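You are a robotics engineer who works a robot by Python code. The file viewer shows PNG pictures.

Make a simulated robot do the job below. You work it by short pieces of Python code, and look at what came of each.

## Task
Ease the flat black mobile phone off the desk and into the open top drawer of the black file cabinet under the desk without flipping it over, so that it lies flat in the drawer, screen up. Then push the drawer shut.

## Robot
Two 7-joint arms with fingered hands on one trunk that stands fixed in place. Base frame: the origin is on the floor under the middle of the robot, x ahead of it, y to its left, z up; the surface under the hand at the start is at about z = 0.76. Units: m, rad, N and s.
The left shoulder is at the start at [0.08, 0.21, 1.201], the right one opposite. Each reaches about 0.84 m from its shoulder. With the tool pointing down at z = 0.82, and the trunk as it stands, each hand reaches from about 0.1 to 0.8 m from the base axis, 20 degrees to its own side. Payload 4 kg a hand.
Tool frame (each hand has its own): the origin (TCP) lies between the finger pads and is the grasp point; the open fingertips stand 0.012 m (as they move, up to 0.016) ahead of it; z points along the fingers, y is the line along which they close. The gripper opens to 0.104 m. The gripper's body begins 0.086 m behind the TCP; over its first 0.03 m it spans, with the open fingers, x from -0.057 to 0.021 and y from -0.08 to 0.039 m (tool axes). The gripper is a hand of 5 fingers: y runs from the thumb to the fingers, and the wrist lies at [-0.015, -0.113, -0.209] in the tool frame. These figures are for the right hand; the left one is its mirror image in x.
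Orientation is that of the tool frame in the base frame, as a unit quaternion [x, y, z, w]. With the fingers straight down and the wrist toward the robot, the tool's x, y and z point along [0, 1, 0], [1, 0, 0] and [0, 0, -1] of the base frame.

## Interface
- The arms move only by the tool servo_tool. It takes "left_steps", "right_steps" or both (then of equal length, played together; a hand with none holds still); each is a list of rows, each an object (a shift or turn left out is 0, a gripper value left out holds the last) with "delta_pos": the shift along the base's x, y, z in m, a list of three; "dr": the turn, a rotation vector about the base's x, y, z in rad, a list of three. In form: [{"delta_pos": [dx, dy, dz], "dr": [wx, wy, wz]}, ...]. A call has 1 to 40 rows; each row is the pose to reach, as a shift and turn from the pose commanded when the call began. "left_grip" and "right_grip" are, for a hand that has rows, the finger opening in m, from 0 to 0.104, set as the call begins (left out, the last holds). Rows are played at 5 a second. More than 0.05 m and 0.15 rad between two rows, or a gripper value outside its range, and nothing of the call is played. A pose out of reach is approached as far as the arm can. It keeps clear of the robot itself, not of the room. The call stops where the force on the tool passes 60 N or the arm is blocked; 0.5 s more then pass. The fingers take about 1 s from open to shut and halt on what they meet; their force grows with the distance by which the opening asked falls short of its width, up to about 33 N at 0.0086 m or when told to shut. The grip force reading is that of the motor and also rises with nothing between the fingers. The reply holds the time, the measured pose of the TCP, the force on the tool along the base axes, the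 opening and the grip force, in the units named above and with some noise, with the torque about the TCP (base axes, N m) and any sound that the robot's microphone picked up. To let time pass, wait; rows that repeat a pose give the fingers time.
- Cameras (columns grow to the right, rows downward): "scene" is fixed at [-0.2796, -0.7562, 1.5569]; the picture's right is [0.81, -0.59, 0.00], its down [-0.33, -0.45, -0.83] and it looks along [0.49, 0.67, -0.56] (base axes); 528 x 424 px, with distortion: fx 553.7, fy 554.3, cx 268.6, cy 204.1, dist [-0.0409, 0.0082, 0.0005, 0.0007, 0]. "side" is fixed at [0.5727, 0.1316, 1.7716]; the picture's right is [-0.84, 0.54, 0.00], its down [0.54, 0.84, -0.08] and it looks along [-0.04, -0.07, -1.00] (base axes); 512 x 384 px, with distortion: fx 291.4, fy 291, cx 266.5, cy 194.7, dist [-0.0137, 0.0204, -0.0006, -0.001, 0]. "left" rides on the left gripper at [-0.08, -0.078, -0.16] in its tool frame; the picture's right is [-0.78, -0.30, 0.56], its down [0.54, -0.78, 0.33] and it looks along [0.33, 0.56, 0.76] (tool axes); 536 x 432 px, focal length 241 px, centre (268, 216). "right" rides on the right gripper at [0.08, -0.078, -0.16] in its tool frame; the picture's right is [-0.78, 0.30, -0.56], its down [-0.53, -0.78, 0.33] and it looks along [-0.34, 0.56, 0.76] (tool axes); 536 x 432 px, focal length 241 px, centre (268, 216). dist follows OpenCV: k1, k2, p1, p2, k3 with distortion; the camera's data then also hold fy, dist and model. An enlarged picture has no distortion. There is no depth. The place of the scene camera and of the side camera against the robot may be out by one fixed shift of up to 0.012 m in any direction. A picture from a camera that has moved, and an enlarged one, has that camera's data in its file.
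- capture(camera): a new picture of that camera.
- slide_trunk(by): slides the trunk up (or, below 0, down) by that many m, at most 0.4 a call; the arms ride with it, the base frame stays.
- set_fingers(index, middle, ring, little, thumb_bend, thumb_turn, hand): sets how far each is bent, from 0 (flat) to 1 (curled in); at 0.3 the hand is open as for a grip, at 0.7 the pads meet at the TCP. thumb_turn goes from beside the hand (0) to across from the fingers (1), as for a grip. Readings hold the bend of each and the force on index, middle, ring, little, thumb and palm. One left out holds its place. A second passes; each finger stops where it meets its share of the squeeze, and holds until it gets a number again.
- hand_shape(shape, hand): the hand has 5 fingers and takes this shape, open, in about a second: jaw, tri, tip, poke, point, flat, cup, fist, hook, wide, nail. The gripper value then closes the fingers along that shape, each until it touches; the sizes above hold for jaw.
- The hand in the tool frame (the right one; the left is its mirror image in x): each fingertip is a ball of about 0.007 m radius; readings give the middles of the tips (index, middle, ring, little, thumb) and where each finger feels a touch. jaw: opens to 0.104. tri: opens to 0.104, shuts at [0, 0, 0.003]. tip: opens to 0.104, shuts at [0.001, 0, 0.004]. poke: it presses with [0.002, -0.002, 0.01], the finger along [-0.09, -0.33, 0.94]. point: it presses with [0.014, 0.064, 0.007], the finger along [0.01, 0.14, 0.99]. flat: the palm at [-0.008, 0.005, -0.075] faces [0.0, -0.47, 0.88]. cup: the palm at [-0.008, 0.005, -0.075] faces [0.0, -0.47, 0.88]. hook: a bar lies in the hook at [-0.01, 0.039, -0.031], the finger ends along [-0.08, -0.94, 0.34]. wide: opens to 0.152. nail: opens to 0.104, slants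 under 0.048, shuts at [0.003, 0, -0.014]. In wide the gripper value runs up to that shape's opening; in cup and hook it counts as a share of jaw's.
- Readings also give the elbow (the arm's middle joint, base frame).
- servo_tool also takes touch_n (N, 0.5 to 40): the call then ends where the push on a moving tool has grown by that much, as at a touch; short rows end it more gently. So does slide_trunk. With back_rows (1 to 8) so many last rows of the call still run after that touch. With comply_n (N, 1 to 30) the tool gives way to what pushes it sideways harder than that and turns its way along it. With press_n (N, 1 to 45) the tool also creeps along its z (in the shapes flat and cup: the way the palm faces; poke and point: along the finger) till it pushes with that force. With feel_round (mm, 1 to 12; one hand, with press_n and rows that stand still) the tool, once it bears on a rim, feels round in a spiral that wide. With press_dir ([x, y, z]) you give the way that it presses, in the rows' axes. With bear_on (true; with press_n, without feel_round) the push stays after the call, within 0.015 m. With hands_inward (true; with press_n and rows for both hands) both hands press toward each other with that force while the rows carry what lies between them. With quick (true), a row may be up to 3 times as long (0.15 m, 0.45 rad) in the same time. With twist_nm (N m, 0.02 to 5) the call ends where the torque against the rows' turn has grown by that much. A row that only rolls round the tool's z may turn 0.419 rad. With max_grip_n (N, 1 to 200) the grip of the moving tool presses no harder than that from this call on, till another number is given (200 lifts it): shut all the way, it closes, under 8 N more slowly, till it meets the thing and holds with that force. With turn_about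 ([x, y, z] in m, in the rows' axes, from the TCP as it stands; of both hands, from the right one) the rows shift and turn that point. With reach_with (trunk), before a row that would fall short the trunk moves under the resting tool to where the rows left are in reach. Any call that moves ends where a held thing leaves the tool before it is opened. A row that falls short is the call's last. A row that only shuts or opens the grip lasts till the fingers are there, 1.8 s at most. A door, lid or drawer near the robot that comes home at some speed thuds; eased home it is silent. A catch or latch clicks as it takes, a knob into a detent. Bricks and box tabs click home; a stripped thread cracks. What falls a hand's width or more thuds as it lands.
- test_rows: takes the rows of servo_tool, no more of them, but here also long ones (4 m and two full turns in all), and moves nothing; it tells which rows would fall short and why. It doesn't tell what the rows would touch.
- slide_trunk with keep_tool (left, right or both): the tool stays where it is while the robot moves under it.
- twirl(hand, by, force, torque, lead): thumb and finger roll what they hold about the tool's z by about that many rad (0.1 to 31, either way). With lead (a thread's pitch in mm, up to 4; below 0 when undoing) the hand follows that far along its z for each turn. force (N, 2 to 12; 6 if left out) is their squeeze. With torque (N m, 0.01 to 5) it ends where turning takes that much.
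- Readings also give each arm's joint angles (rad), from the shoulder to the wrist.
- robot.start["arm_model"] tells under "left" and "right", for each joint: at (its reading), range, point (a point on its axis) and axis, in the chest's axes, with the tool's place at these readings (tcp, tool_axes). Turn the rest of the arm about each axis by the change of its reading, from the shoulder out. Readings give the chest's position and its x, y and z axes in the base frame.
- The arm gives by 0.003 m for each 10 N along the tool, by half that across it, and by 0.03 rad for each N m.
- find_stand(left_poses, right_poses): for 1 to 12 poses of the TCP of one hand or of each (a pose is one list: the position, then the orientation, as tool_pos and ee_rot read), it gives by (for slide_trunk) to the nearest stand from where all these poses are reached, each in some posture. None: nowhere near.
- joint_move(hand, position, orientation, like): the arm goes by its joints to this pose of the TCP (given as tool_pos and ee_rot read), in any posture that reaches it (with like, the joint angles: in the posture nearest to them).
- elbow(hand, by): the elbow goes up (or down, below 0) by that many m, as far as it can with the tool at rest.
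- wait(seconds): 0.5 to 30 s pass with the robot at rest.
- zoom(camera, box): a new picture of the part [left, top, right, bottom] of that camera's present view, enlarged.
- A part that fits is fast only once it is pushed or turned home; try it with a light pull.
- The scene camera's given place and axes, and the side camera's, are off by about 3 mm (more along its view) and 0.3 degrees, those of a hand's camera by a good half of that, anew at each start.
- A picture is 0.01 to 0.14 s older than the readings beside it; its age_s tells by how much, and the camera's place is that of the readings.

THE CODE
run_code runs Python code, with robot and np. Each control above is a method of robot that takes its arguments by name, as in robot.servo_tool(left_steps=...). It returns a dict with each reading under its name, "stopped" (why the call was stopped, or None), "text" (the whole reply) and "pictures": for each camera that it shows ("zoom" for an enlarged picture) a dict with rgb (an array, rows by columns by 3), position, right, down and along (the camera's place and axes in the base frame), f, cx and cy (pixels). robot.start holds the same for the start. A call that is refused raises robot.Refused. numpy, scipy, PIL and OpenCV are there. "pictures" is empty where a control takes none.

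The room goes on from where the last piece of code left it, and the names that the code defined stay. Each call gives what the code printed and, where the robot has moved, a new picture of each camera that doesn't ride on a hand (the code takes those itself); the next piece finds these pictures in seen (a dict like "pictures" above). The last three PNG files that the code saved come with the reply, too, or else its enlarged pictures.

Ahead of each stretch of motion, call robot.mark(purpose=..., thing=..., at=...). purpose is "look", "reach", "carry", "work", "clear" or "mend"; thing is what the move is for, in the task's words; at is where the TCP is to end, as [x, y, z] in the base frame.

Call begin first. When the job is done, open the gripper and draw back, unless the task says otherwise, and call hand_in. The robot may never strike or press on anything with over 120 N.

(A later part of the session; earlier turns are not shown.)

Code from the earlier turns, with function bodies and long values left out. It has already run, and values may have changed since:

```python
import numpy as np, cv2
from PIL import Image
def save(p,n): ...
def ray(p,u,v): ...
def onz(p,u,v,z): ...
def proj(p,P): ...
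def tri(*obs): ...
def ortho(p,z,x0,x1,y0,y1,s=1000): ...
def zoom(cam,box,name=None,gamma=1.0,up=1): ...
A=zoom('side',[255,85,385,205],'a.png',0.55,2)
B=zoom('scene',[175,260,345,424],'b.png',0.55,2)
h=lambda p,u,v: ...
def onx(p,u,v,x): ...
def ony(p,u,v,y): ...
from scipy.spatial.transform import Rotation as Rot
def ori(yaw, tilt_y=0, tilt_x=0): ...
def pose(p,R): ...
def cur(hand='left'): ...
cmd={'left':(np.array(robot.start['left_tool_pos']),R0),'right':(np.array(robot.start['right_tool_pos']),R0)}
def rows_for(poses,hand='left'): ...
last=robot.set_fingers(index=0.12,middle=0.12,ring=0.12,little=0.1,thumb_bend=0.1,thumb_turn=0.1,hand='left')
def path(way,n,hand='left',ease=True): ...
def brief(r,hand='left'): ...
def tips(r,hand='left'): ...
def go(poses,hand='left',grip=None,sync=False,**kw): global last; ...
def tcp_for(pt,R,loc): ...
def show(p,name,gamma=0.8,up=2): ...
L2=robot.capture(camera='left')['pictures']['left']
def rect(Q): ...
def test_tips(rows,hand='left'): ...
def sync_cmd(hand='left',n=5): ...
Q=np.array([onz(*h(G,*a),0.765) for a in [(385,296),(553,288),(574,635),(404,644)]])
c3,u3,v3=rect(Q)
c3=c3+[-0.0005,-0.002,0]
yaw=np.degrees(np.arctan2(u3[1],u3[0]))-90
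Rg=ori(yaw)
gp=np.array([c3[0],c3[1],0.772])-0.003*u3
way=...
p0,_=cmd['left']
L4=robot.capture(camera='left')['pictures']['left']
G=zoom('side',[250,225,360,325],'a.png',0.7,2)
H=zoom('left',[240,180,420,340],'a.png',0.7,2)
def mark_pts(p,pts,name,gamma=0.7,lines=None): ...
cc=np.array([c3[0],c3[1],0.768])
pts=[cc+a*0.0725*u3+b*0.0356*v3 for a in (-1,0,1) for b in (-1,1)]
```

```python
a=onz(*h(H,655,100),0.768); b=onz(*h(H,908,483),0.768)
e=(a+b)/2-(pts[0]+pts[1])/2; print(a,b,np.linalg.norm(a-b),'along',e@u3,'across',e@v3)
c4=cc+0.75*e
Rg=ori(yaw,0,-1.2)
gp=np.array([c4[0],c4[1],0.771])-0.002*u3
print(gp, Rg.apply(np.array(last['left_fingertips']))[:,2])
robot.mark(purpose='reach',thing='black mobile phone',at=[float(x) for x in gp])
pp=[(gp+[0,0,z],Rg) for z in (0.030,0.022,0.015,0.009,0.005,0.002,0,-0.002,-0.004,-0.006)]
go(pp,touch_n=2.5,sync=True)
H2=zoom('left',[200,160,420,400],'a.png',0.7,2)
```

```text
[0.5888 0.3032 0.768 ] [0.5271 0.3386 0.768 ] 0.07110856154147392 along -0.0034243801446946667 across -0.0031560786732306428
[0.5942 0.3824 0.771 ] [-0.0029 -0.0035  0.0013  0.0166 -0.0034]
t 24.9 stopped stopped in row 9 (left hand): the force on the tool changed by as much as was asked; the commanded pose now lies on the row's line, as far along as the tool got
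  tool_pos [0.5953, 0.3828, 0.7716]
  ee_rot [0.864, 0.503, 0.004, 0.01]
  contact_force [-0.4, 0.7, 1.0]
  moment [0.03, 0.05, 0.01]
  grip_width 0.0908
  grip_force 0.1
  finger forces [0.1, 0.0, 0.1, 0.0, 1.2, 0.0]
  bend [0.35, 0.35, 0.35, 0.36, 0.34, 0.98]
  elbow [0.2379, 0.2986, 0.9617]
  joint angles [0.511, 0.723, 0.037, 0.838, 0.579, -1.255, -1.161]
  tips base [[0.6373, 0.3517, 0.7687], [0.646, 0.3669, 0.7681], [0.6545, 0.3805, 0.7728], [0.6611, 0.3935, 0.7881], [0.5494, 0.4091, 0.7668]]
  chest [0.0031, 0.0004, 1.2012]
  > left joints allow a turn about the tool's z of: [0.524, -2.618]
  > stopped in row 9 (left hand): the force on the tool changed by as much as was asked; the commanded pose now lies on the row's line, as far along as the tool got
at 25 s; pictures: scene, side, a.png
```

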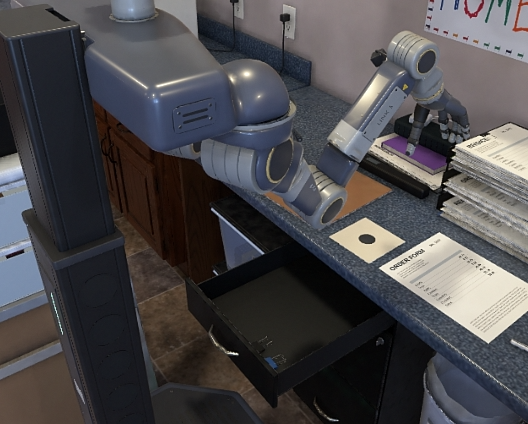

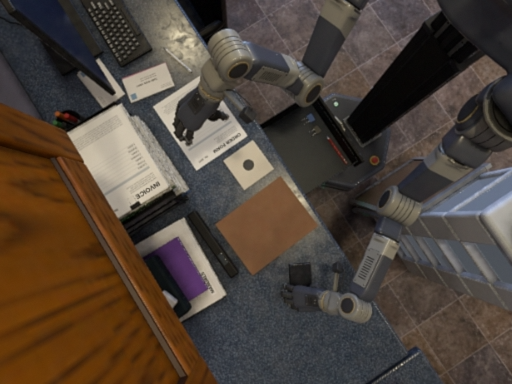

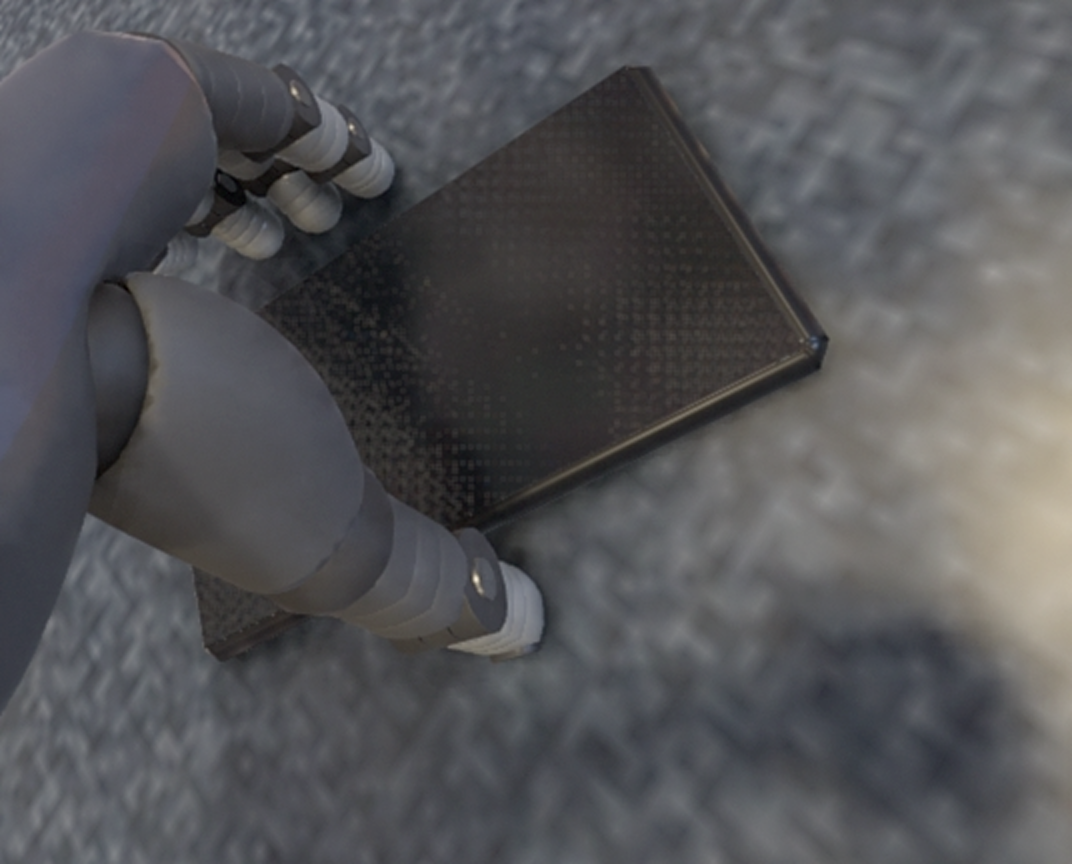

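```python
sync_cmd()
p0,_=cmd['left']
Rg=ori(yaw,0,-0.5)
go([(np.array([p0[0],p0[1],0.7700]),Rg)],max_grip_n=20)
last=robot.set_fingers(index=0.55,middle=0.55,thumb_bend=0.55,hand='left'); brief(last); print(last['text'])
H2=zoom('left',[200,160,420,400],'a.png',0.7,2)
```

```text
cmd est [0.5947 0.3828 0.7712] spread [0.0003 0.0003 0.0004] was [0.5953 0.3828 0.7716]
t 25.4 stopped None
  tool_pos [0.5942, 0.3831, 0.7709]
  ee_rot [0.864, 0.503, 0.001, 0.006]
  contact_force [-0.7, -0.2, 2.4]
  moment [-0.03, -0.04, 0.01]
  grip_width 0.09
  grip_force 0.1
  finger forces [0.0, 1.6, 0.1, 0.0, 0.5, 0.1]
  bend [0.35, 0.35, 0.35, 0.36, 0.35, 0.98]
  elbow [0.2417, 0.3029, 0.9653]
  joint angles [0.511, 0.726, 0.033, 0.836, 0.572, -1.257, -1.154]
  tips base [[0.6362, 0.352, 0.7675], [0.6449, 0.3672, 0.7668], [0.6534, 0.3808, 0.7716], [0.6601, 0.3937, 0.7868], [0.5482, 0.4094, 0.7666]]
  chest [0.003, 0.0003, 1.2012]
  > left joints allow a turn about the tool's z of: [0.524, -2.443]
t 26.6 stopped None
  tool_pos [0.5952, 0.3819, 0.7728]
  ee_rot [0.864, 0.503, 0.003, 0.009]
  contact_force [1.0, -0.4, 3.5]
  mean force [0.78, -0.29, 2.9]
  moment [-0.17, -0.17, 0.02]
  grip_width 0.0716
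  grip_force 7.8
  finger forces [8.6, 1.2, 0.1, 0.0, 5.3, 0.1]
  bend [0.45, 0.46, 0.35, 0.36, 0.4, 0.98]
  elbow [0.2401, 0.299, 0.9629]
  joint angles [0.513, 0.724, 0.037, 0.836, 0.579, -1.255, -1.157]
  tips base [[0.6247, 0.3575, 0.7688], [0.6343, 0.3728, 0.771], [0.6544, 0.3796, 0.7739], [0.661, 0.3925, 0.7891], [0.5515, 0.4053, 0.7688]]
  chest [0.0031, 0.0002, 1.2012]
t: 26.6
left_tool_pos: [0.5952, 0.3819, 0.7728]
left_ee_rot: [0.864, 0.503, 0.003, 0.009]
left_contact_force: [1.0, -0.4, 3.5]
left_mean force: [0.78, -0.29, 2.9]
left_moment: [-0.17, -0.17, 0.02]
left_grip_width: 0.0716
left_grip_force: 7.8
left_shape: fingers
left_bend: [0.45, 0.46, 0.35, 0.36, 0.4, 0.98]
left_finger forces: [8.6, 1.2, 0.1, 0.0, 5.3, 0.1]
left_fingertips: [[-0.0066, 0.0376, 0.0047], [0.0114, 0.0385, 0.0025], [0.0272, 0.0526, -0.0002], [0.0417, 0.0523, -0.0155], [-0.0012, -0.0496, 0.0031]]
left_touch: [[-0.0087, 0.0367, 0.009], [0.0109, 0.033, 0.0032], -, -, [-0.001, -0.0427, 0.003]]
left_joint angles: [0.513, 0.724, 0.037, 0.836, 0.579, -1.255, -1.157]
left_elbow: [0.2401, 0.299, 0.9629]
right_tool_pos: [0.5739, -0.1451, 1.0351]
right_ee_rot: [0.707, 0.707, -0.001, 0.0]
right_contact_force: [-0.8, 0.8, 0.6]
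right_mean force: [-0.06, 0.02, -0.11]
right_moment: [0.01, 0.02, 0.01]
right_grip_width: 0.1035
right_grip_force: 0.1
right_shape: jaw
right_bend: [0.3, 0.3, 0.3, 0.3, 0.3, 0.97]
right_finger forces: [0.0, 0.1, 0.0, 0.0, 0.1, 0.0]
right_fingertips: [[0.0056, 0.0577, 0.0031], [-0.011, 0.0593, 0.0039], [-0.0283, 0.0587, 0.0002], [-0.0429, 0.0574, -0.0192], [-0.0002, -0.059, 0.0016]]
right_joint angles: [-0.368, 0.906, 0.33, 1.627, -0.312, -1.82, -0.112]
right_elbow: [0.2914, -0.1221, 1.0035]
trunk travel left (down, up): [-0.576, 0.264]
chest position: [0.0031, 0.0002, 1.2012]
chest axes: [[1.0, -0.0001, -0.0028], [0.0001, 1.0, -0.0006], [0.0028, 0.0006, 1.0]]
at 27 s; pictures: scene, side, a.png
```

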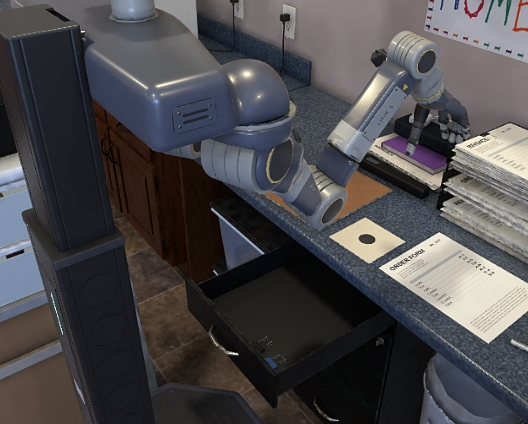

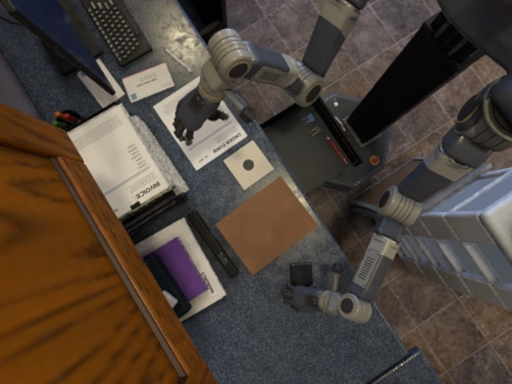

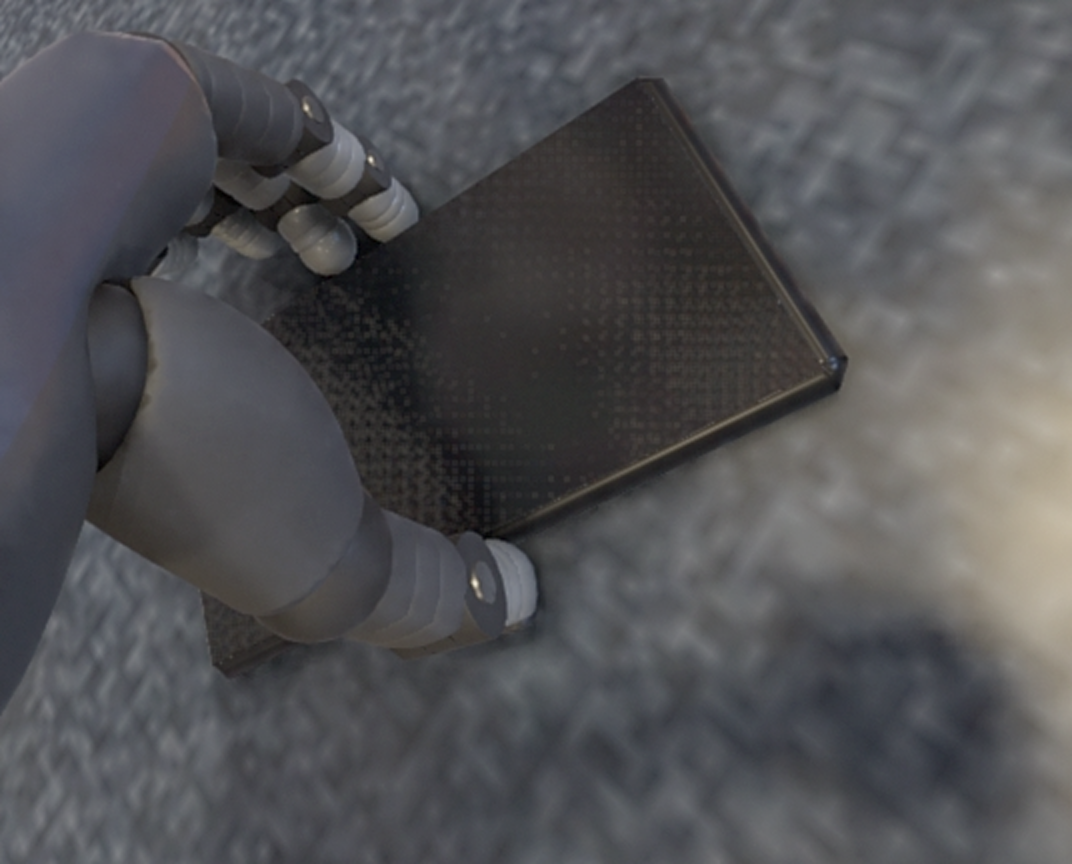

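```python
p0,_=cmd['left']
robot.mark(purpose='carry',thing='black mobile phone',at=[0.31,0.03,0.604])
go([(p0+[0,0,z],Rg) for z in (0.002,0.005,0.009,0.014,0.018)])
print(last.get('left_touch'),last['left_fingertips'])
H3=zoom('left',[200,160,420,400],'a.png',0.7,2)
```

```text
t 28.0 stopped None
  tool_pos [0.595, 0.3833, 0.7866]
  ee_rot [0.865, 0.502, 0.001, 0.006]
  contact_force [0.3, 0.1, -1.3]
  moment [-0.01, -0.02, -0.02]
  grip_width 0.0713
  grip_force 7.9
  finger forces [5.6, 2.5, 0.0, 0.0, 8.0, 0.0]
  bend [0.47, 0.48, 0.35, 0.36, 0.39, 0.98]
  elbow [0.2431, 0.2998, 0.9606]
  joint angles [0.513, 0.731, 0.031, 0.883, 0.565, -1.3, -1.122]
  tips base [[0.6213, 0.3596, 0.7811], [0.6314, 0.3756, 0.7837], [0.6542, 0.3808, 0.7873], [0.661, 0.3937, 0.8025], [0.5501, 0.407, 0.7836]]
  chest [0.0035, 0.0007, 1.2012]
  > left joints allow a turn about the tool's z of: [0.698, -2.618]
[[-0.0083, 0.0301, 0.0055], [0.011, 0.0311, 0.0028], None, None, [-0.0008, -0.0448, 0.0021]] [[-0.0075, 0.0345, 0.0059], [0.0114, 0.0354, 0.0033], [0.0272, 0.0526, -0.0002], [0.0417, 0.0523, -0.0155], [-0.0017, -0.0508, 0.0024]]
at 28 s; pictures: scene, side, a.png
```

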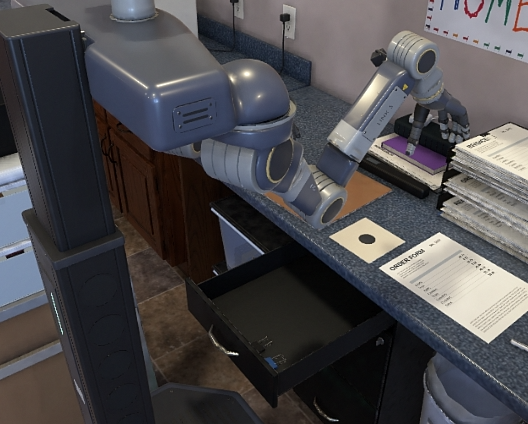

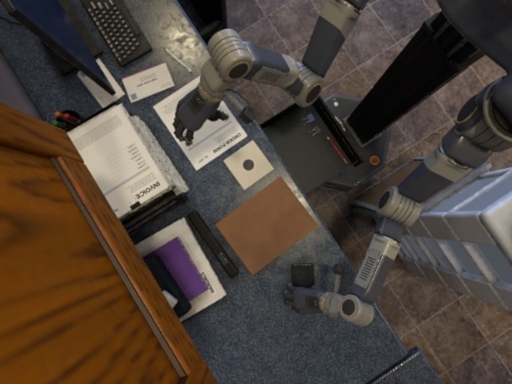

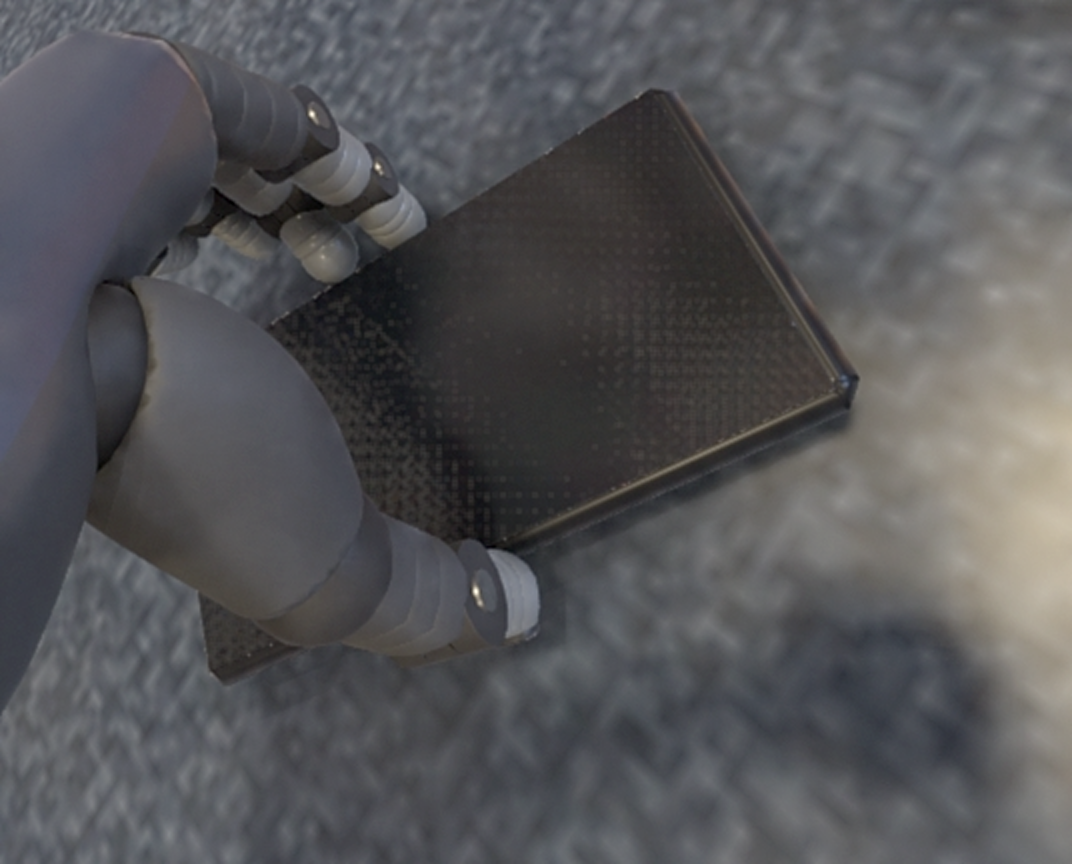

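```python
from scipy.optimize import least_squares
def fit_phone(p,obs,r):
    Rt=Rot.from_quat(r['left_ee_rot']); pt=np.array(r['left_tool_pos'])
    M=np.array([[-0.0725,0.0356,0],[-0.0725,-0.0356,0],[0.0725,-0.0356,0]])
    def f(x): return (proj(p,pt+Rt.apply(Rot.from_rotvec(x[3:]).apply(M)+x[:3]))*2+0.5-np.array(obs)).ravel()
    s=least_squares(f,np.zeros(6)); print('in tool',s.x[:3],np.degrees(s.x[3:]),s.cost); return s.x
fit_phone(H3,[(652,91),(838,386),(212,668)],last)
fit_phone(H2,[(640,78),(828,367),(215,662)],last)
print('edge',onz(*h(L2,1060,602),0.758),onz(*h(L2,600,738),0.758),onx(*h(L2,1060,684),0.408),onx(*h(L2,620,788),0.408))
Rp=ori(0,0,-0.5)
way=[([0.56,0.32,0.803],ori(-23,0,-0.5)),([0.46,0.17,0.81],ori(-9,0,-0.5)),([0.345,0.08,0.805],ori(-1,0,-0.5)),([0.313,0.055,0.77],Rp),([0.312,0.035,0.70],Rp)]
pp=path(way,28)
for p,R in pp[::2]: print(p)
print(robot.test_rows(left_steps=rows_for(pp+[([0.312,0.035,0.6],Rp)]))['text'])
```

```text
in tool [-0.0022 -0.0058  0.0047] [-1.7447  3.9623  0.9638] 7.199460165409042e-26
in tool [-0.003  -0.0037  0.021 ] [-1.8017  2.3205  0.1488] 2.8757450983288853e-25
edge [0.4205 0.2554 0.758 ] [0.4181 0.3553 0.758 ] [0.408  0.2639 0.7855] [0.408  0.3737 0.7261]
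[0.5911 0.376  0.79  ]
[0.5806 0.3563 0.7958]
[0.5658 0.3298 0.8018]
[0.5467 0.2975 0.8048]
[0.5246 0.26   0.8072]
[0.4991 0.22   0.809 ]
[0.4699 0.1812 0.8099]
[0.4349 0.1465 0.8098]
[0.394  0.1154 0.8085]
[0.3563 0.0885 0.8061]
[0.3246 0.0663 0.7921]
[0.3127 0.0512 0.7611]
[0.3122 0.0417 0.7327]
[0.312  0.0364 0.7088]
every row is in reach
left fingertips at the last pose, as now bent (base frame): [[0.347, 0.027, 0.594], [0.348, 0.046, 0.597], [0.365, 0.063, 0.6], [0.364, 0.077, 0.616], [0.261, 0.034, 0.597]]
at 28 s; pictures: scene, side
```

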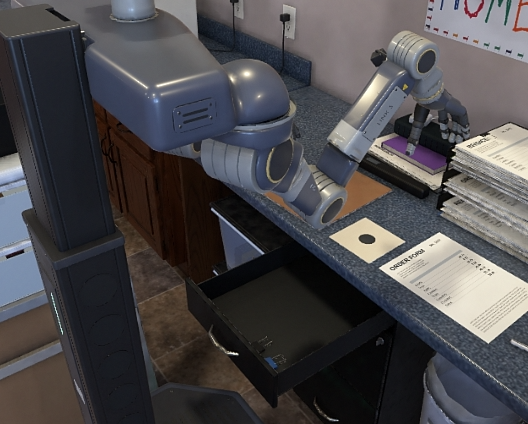

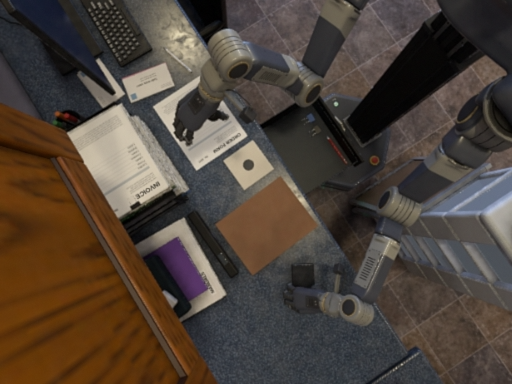

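```python
robot.mark(purpose='carry',thing='black mobile phone',at=[0.312,0.035,0.605])
go(pp)
print(last.get('left_touch'),last['left_fingertips'])
H4=zoom('left',[200,160,420,400],'a.png',0.7,2)
L5=robot.capture(camera='left')['pictures']['left']; show(L5,'b.png',0.6)
B2=zoom('scene',[175,200,400,400],'c.png',0.6,2)
```

```text
t 34.0 stopped None
  tool_pos [0.3117, 0.0338, 0.6982]
  ee_rot [0.709, 0.705, 0.002, 0.003]
  contact_force [-0.5, 0.4, -1.9]
  moment [-0.02, -0.02, 0.0]
  grip_width 0.0716
  grip_force 7.9
  finger forces [5.4, 2.4, 0.0, 0.1, 7.8, 0.1]
  bend [0.47, 0.48, 0.35, 0.36, 0.39, 0.98]
  elbow [-0.039, 0.2391, 0.926]
  joint angles [-0.145, -0.361, -0.552, 1.752, -0.677, -0.967, 0.869]
  tips base [[0.3462, 0.0261, 0.6926], [0.3472, 0.045, 0.6951], [0.3645, 0.0607, 0.6987], [0.3641, 0.0752, 0.714], [0.2609, 0.0324, 0.6954]]
  chest [0.003, 0.0009, 1.2007]
  > left joints allow a turn about the tool's z of: [4.712, -1.222]
[[-0.0083, 0.0297, 0.0059], [0.011, 0.0311, 0.0044], None, None, [-0.001, -0.0453, 0.0018]] [[-0.0075, 0.0345, 0.0059], [0.0114, 0.0354, 0.0033], [0.0272, 0.0526, -0.0002], [0.0417, 0.0523, -0.0155], [-0.0017, -0.0508, 0.0024]]
at 34 s; pictures: scene, side, a.png, b.png, c.png
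```

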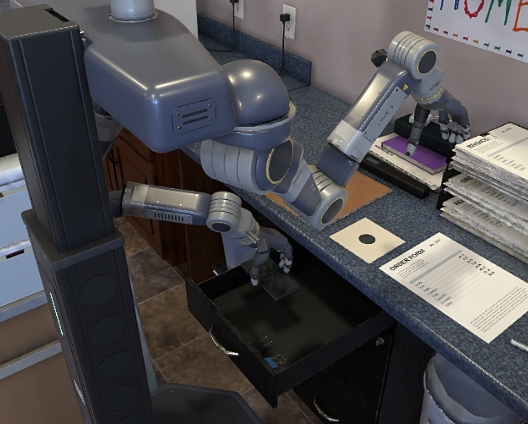

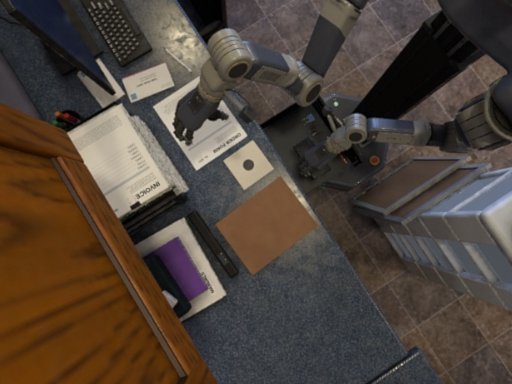

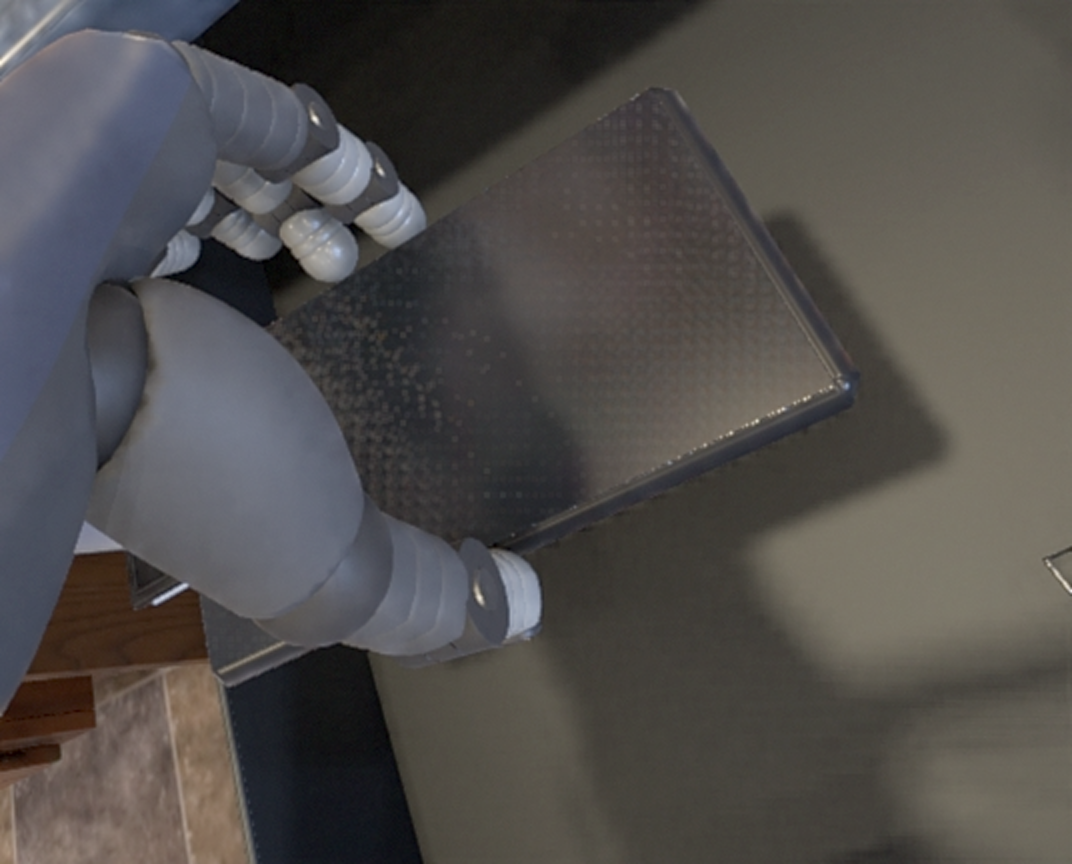

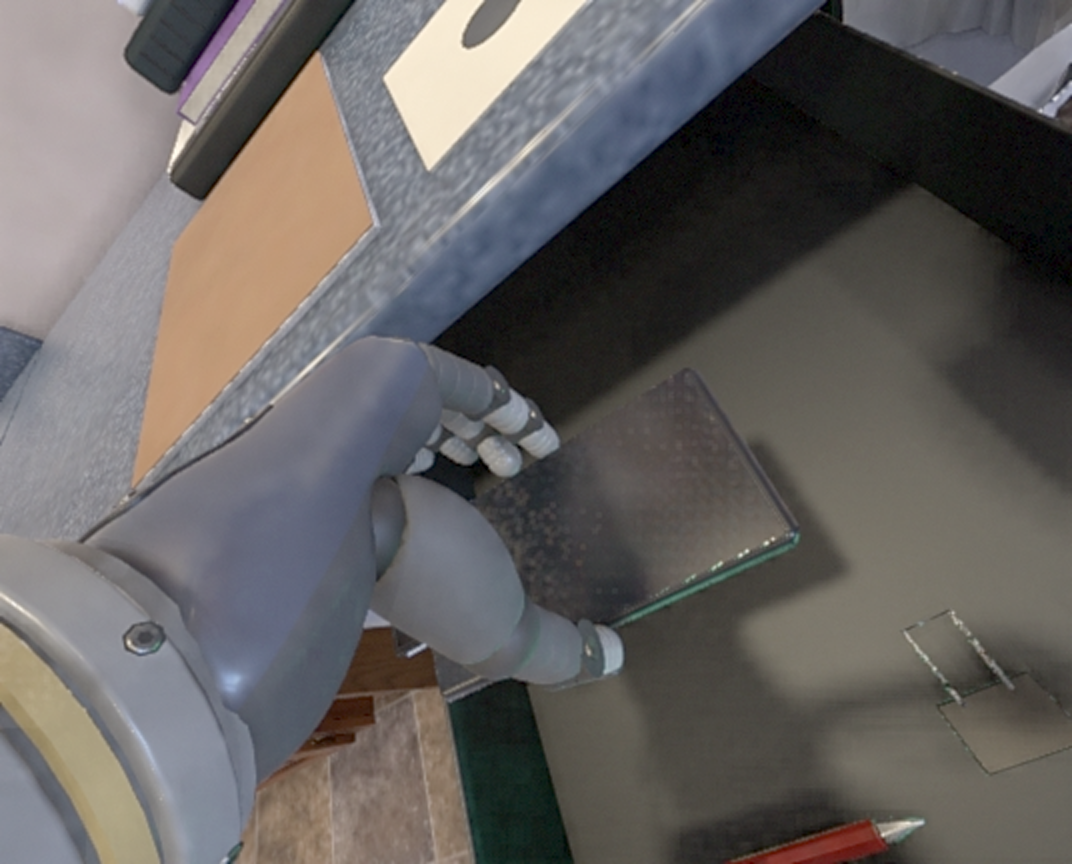

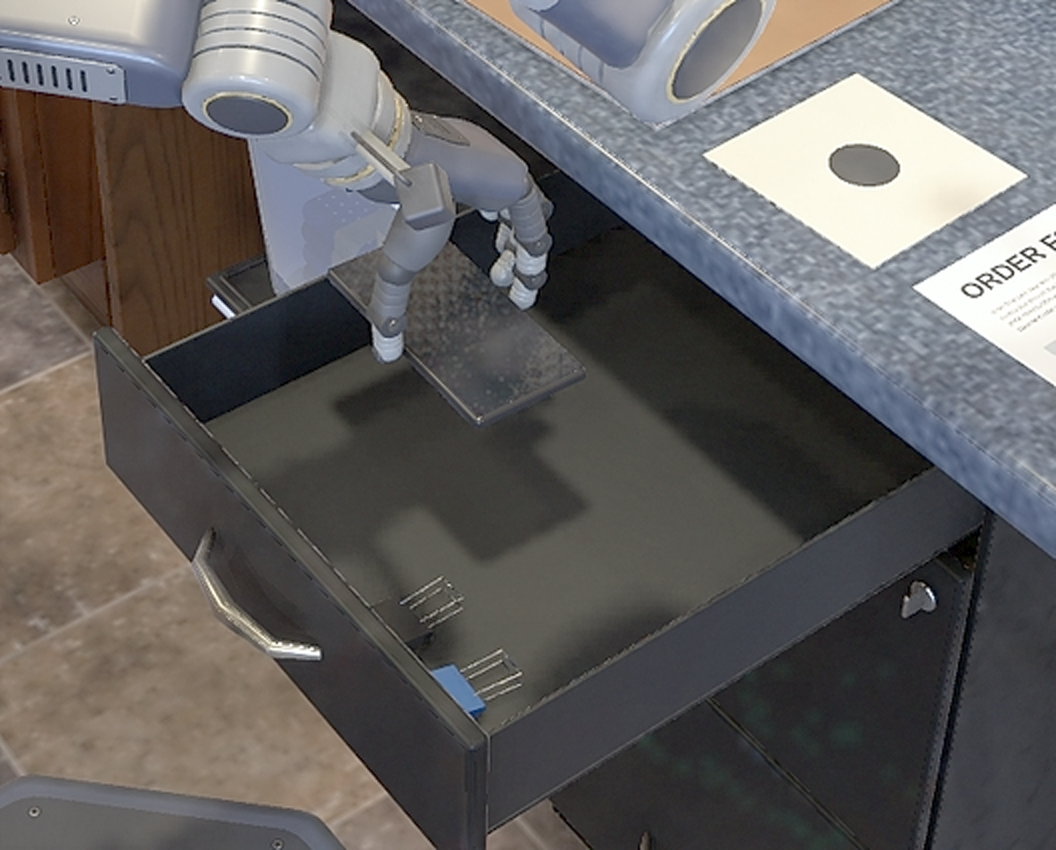

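```python
print('wire',tri(h(L5,905,632),h(A,453,331),h(B,567,394)),'pencil tip',tri(h(L5,924,821),h(A,555,325)))
print('wall top',onz(*h(L5,448,705),0.667),onz(*h(L5,470,860),0.667),'wall foot',onz(*h(L5,528,685),0.59),onz(*h(L5,572,860),0.59))
print('foot by y',ony(*h(L5,528,685),0.133),ony(*h(B,280,205),0.133),ony(*h(B,640,32),0.133))
x=fit_phone(H4,[(652,89),(838,384),(216,672)],last)
```

```text
wire (array([ 0.2361, -0.0496,  0.6032]), [0.0039, 0.0044, 0.0038]) pencil tip (array([ 0.1761, -0.0194,  0.5828]), [0.0007, 0.0007])
wall top [0.2713 0.1295 0.667 ] [0.215  0.1322 0.667 ] wall foot [0.2781 0.1356 0.59  ] [0.1959 0.1373 0.59  ]
foot by y [0.2774 0.133  0.5939] [0.1948 0.133  0.6016] [0.411  0.133  0.6014]
in tool [-0.0017 -0.0077  0.0048] [1.4664 1.0907 0.9748] 7.633649207642687e-26
at 34 s; pictures: none, as the robot has not moved
```

```python
go(path([([0.314,0.027,0.627],Rp)],6))
p0,_=cmd['left']
go([(p0-[0,0,0.003*i],Rp) for i in range(1,13)],touch_n=2.5,sync=True)
print(last.get('left_touch'),last['left_fingertips'])
H5=zoom('left',[200,160,420,400],'a.png',0.7,2)
B2=zoom('scene',[210,230,350,370],'c.png',0.6,2)
```

```text
t 35.5 stopped None
  tool_pos [0.3147, 0.0263, 0.6255]
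  ee_rot [0.709, 0.705, 0.002, 0.003]
  contact_force [0.4, 0.4, -2.5]
  moment [-0.03, 0.02, -0.01]
  grip_width 0.0716
  grip_force 7.4
  finger forces [5.4, 2.4, 0.0, 0.0, 7.8, 0.1]
  bend [0.47, 0.48, 0.35, 0.36, 0.39, 0.98]
  elbow [-0.0216, 0.2328, 0.9192]
  joint angles [-0.122, -0.29, -0.574, 1.464, -0.768, -0.799, 1.065]
  tips base [[0.3492, 0.0186, 0.6199], [0.3502, 0.0375, 0.6224], [0.3675, 0.0532, 0.626], [0.3671, 0.0677, 0.6413], [0.2639, 0.0249, 0.6227]]
  chest [0.0031, 0.0008, 1.2007]
  > left joints allow a turn about the tool's z of: [3.665, -2.094]
t 37.7 stopped stopped in row 9 (left hand): the force on the tool changed by as much as was asked; the commanded pose now lies on the row's line, as far along as the tool got
  tool_pos [0.3141, 0.0262, 0.6072]
  ee_rot [0.708, 0.706, 0.003, 0.003]
  contact_force [0.3, 0.6, -1.1]
  moment [0.0, -0.03, 0.03]
  grip_width 0.0717
  grip_force 7.9
  finger forces [5.4, 2.4, 0.1, 0.0, 7.2, 0.0]
  bend [0.47, 0.48, 0.35, 0.36, 0.4, 0.98]
  elbow [-0.0139, 0.2309, 0.9161]
  joint angles [-0.119, -0.271, -0.581, 1.389, -0.801, -0.759, 1.124]
  tips base [[0.3506, 0.0185, 0.6018], [0.3496, 0.0375, 0.6042], [0.3668, 0.0533, 0.6078], [0.3664, 0.0678, 0.6231], [0.2633, 0.0246, 0.6044]]
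  chest [0.003, 0.0008, 1.2006]
  > left joints allow a turn about the tool's z of: [3.665, -2.094]
  > stopped in row 9 (left hand): the force on the tool changed by as much as was asked; the commanded pose now lies on the row's line, as far along as the tool got
[[-0.0094, 0.0322, 0.0075], [0.0111, 0.0313, 0.004], None, None, [-0.0005, -0.0448, 0.0032]] [[-0.0076, 0.0365, 0.0057], [0.0114, 0.0354, 0.0033], [0.0272, 0.0526, -0.0002], [0.0417, 0.0523, -0.0155], [-0.0017, -0.0508, 0.0024]]
at 38 s; pictures: scene, side, a.png, c.png
```

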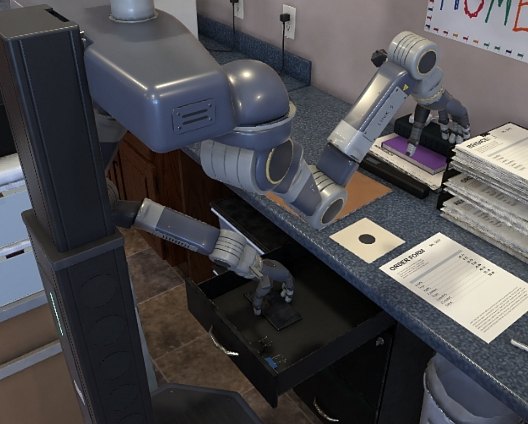

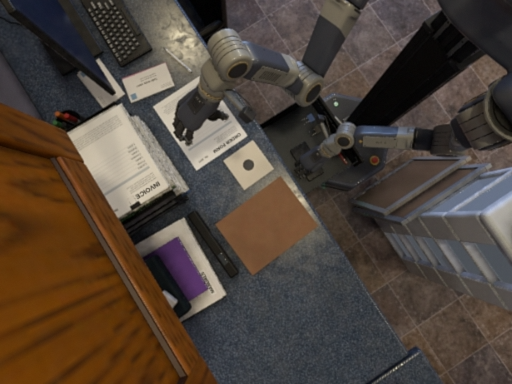

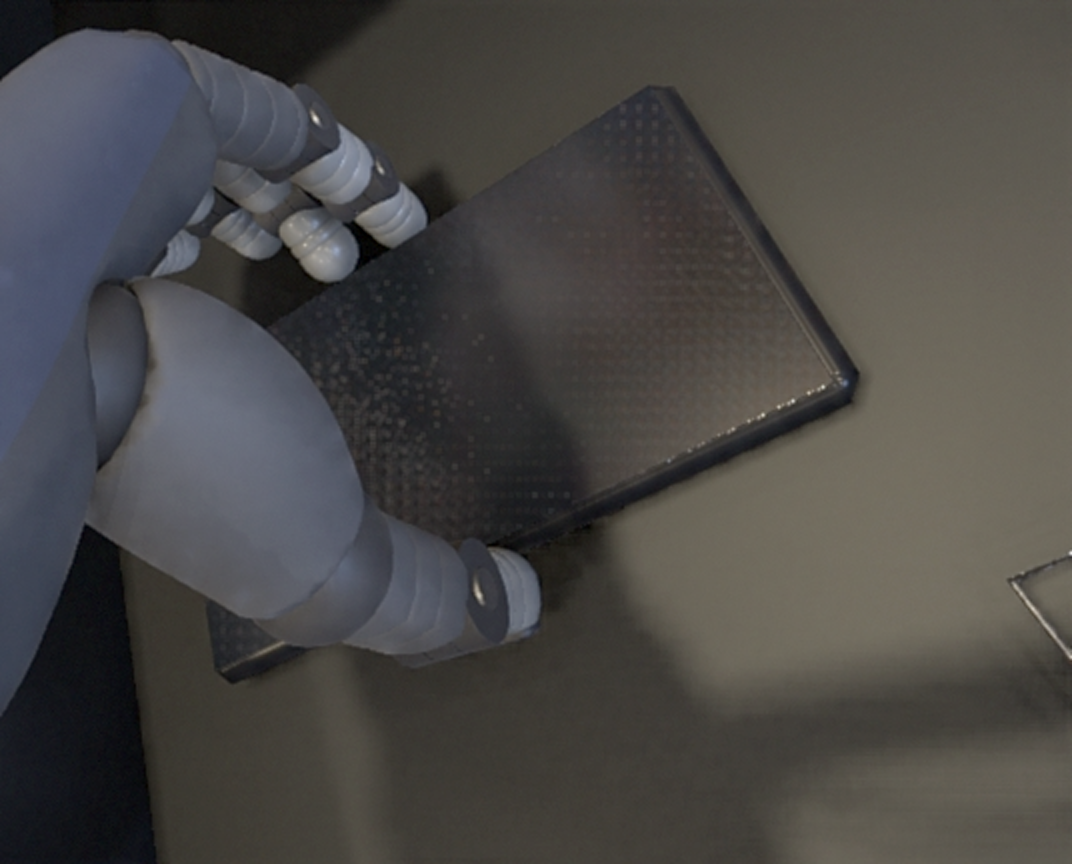

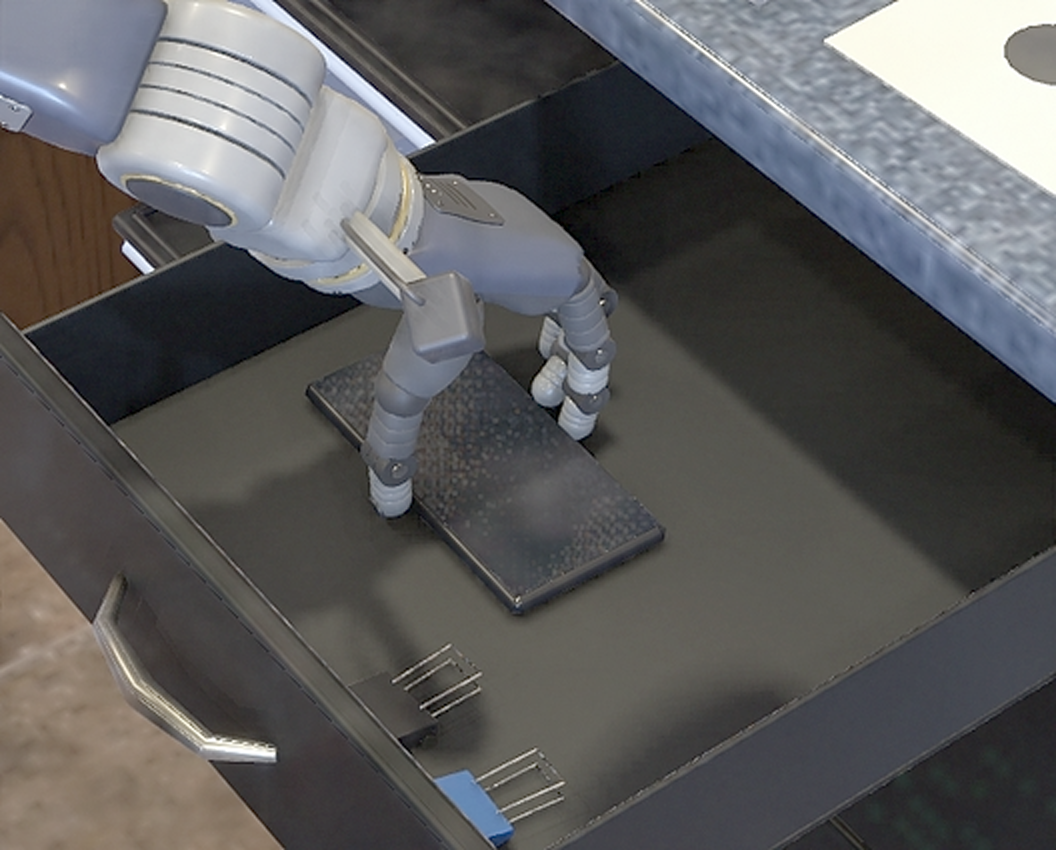

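```python
sync_cmd()
print('knuckle',ony(*h(B2,583,258),0.025)-last['left_tool_pos'],ony(*h(B2,615,300),0.04)-last['left_tool_pos'],ony(*h(B2,520,190),0.04)-last['left_tool_pos'])
tipL=np.array([0.011,0.053,0.0045])
def pushpose(x,z,yaw_,th,y=0.08):
    R=ori(yaw_,0,-th); return (tcp_for([x,y,z],R,tipL),R)
for yw,th in [(0,0),(-10,5),(-15,0),(-15,10),(-25,5)]:
    way=[([0.31,0.03,0.66],Rp),([0.25,0.05,0.725],ori(yw*0.3)),pushpose(0.125,0.72,yw,th),pushpose(0.112,0.65,yw,th),pushpose(0.2,0.645,yw*0.5,th+10),pushpose(0.35,0.637,0,35),pushpose(0.48,0.635,0,43)]
    print(yw,th,robot.test_rows(left_steps=rows_for(way))['text'])
S2=zoom('side',[330,110,512,260],'a.png',0.7,2)
S3=zoom('scene',[0,140,220,424],'b.png',0.7,2)
```

```text
cmd est [0.3138 0.027  0.6074] spread [0.0004 0.0005 0.0003] was [0.3141 0.0262 0.6072]
knuckle [ 0.0357 -0.0012  0.079 ] [0.0652 0.0138 0.0308] [0.0156 0.0138 0.1134]
0 0 left hand would fall short: row 3, 4, 5 (row 3: the arm would meet the robot's body; short by 0.021 m and 0.0 rad; another posture of the arm reaches the last pose; with reach_with the robot looks for a place from which the rows are in reach)
left fingertips at the last pose, as now bent (base frame): [[0.469, 0.061, 0.622], [0.467, 0.08, 0.624], [0.477, 0.097, 0.638], [0.465, 0.111, 0.649], [0.402, 0.068, 0.566]]
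-10 5 left hand would fall short: row 3, 4, 5 (row 3: the arm would meet the robot's body; short by 0.016 m and 0.017 rad; another posture of the arm reaches the last pose; with reach_with the robot looks for a place from which the rows are in reach)
left fingertips at the last pose, as now bent (base frame): [[0.469, 0.061, 0.622], [0.467, 0.08, 0.624], [0.477, 0.097, 0.638], [0.465, 0.111, 0.649], [0.402, 0.068, 0.566]]
-15 0 every row is in reach
left fingertips at the last pose, as now bent (base frame): [[0.469, 0.061, 0.622], [0.467, 0.08, 0.624], [0.477, 0.097, 0.638], [0.465, 0.111, 0.649], [0.402, 0.068, 0.566]]
-15 10 every row is in reach
left fingertips at the last pose, as now bent (base frame): [[0.469, 0.061, 0.622], [0.467, 0.08, 0.624], [0.477, 0.097, 0.638], [0.465, 0.111, 0.649], [0.402, 0.068, 0.566]]
-25 5 every row is in reach
left fingertips at the last pose, as now bent (base frame): [[0.469, 0.061, 0.622], [0.467, 0.08, 0.624], [0.477, 0.097, 0.638], [0.465, 0.111, 0.649], [0.402, 0.068, 0.566]]
at 38 s; pictures: scene, side, a.png, b.png
```

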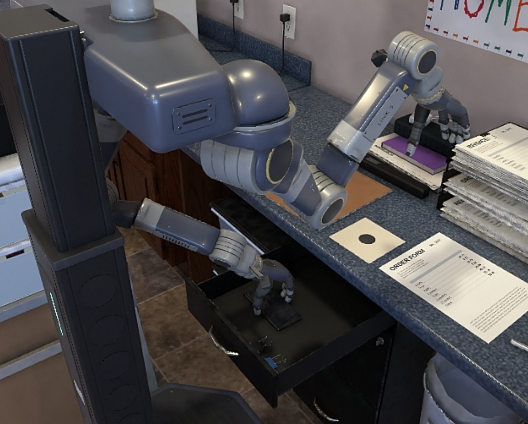

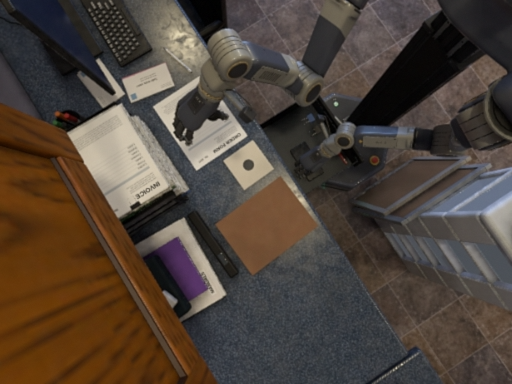

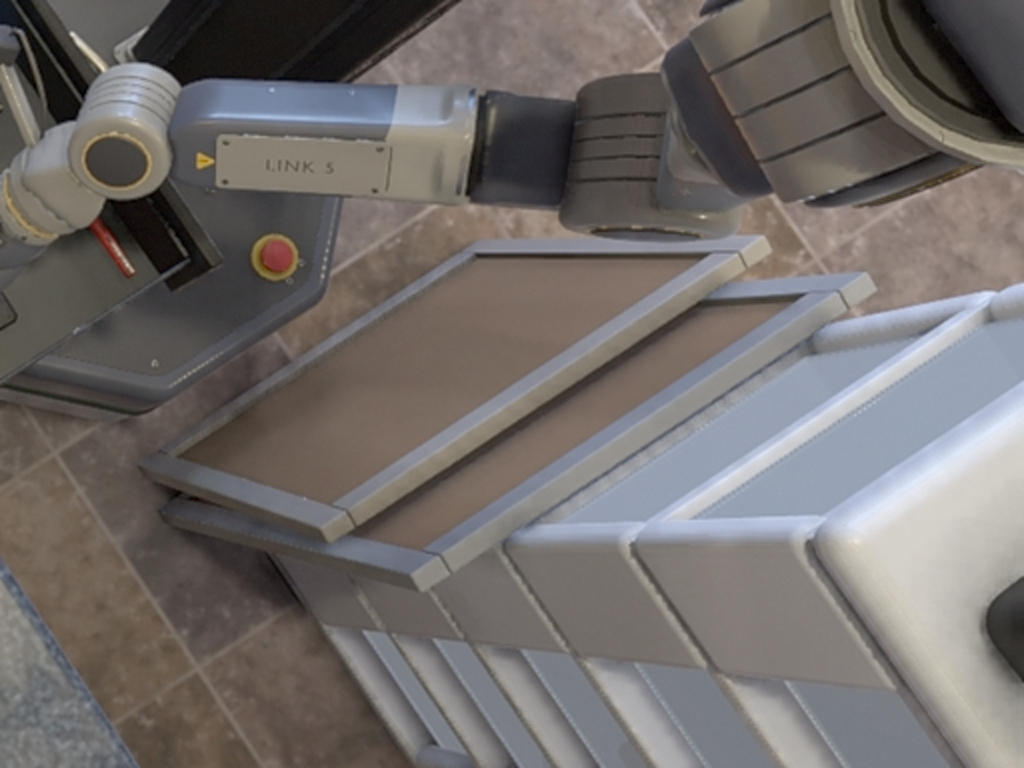

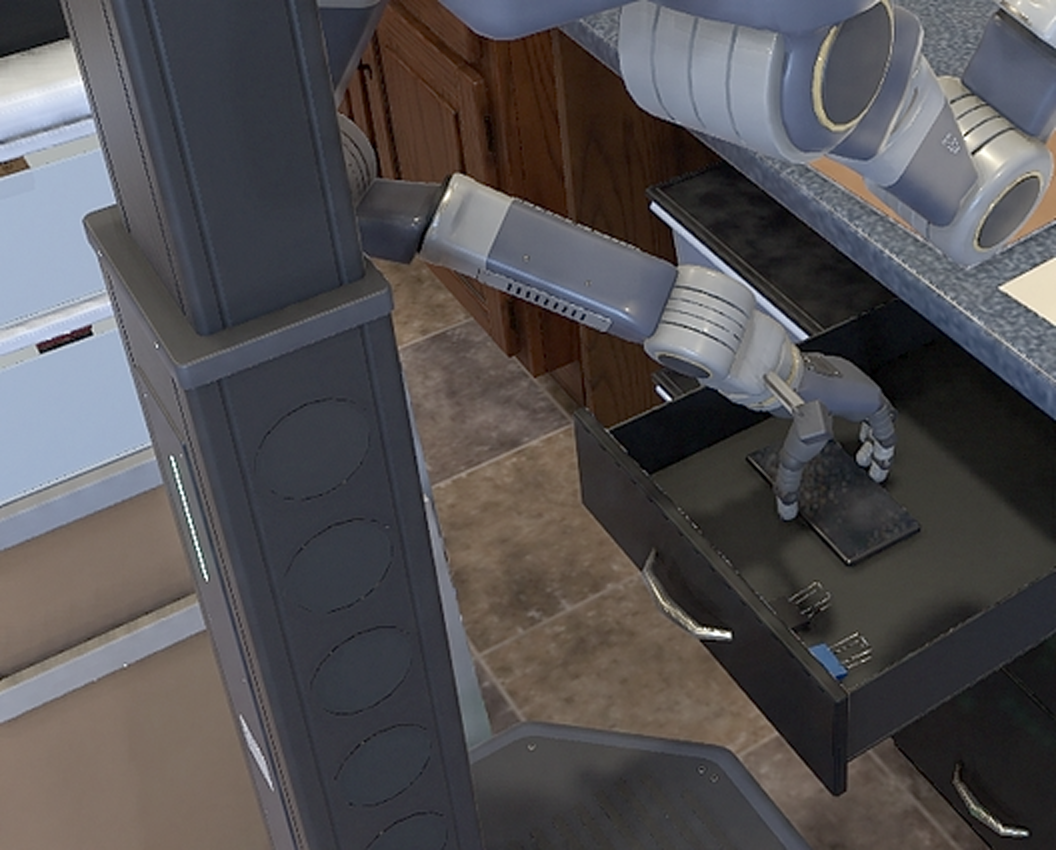

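```python
tipL=np.array([0.011,0.057,0.004])
p0,_=cmd['left']
pre=pushpose(0.108,0.652,-18,4,0.085)
way=[(p0+[0.001,0,0.04],Rp),([0.275,0.04,0.715],ori(-4,0,-1)),([0.16,0.075,0.732],ori(-13,0,-2.5)),pushpose(0.112,0.715,-18,4,0.085),pre]
pp=[(p0,Rp)]+path(way,22)
for p,R in pp: print(np.round(p,3),np.round(p+R.apply([0.03,0.074,-0.01]),3))
tr=robot.test_rows(left_steps=rows_for(pp))['text']; print(tr)
```

```text
[0.314 0.027 0.607] [0.388 0.057 0.618]
[0.314 0.027 0.616] [0.388 0.057 0.627]
[0.315 0.027 0.627] [0.389 0.057 0.638]
[0.315 0.027 0.641] [0.389 0.057 0.652]
[0.314 0.027 0.657] [0.388 0.057 0.667]
[0.308 0.029 0.676] [0.382 0.058 0.687]
[0.296 0.033 0.696] [0.371 0.061 0.707]
[0.281 0.038 0.711] [0.357 0.064 0.723]
[0.265 0.043 0.718] [0.341 0.067 0.73 ]
[0.245 0.05  0.723] [0.322 0.071 0.735]
[0.221 0.058 0.728] [0.298 0.077 0.74 ]
[0.195 0.066 0.73 ] [0.273 0.082 0.743]
[0.17  0.073 0.732] [0.248 0.086 0.745]
[0.144 0.078 0.732] [0.223 0.09  0.745]
[0.115 0.083 0.73 ] [0.194 0.093 0.744]
[0.087 0.088 0.726] [0.166 0.095 0.741]
[0.066 0.091 0.722] [0.145 0.097 0.737]
[0.055 0.092 0.716] [0.134 0.098 0.732]
[0.053 0.092 0.708] [0.132 0.098 0.723]
[0.052 0.092 0.693] [0.13  0.098 0.709]
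[0.051 0.092 0.677] [0.13  0.098 0.692]
[0.05  0.092 0.663] [0.129 0.098 0.678]
[0.05  0.092 0.652] [0.129 0.098 0.667]
every row is in reach
left fingertips at the last pose, as now bent (base frame): [[0.082, 0.073, 0.648], [0.088, 0.091, 0.651], [0.109, 0.102, 0.656], [0.112, 0.116, 0.671], [0.002, 0.107, 0.646]]
at 38 s; pictures: scene, side
```

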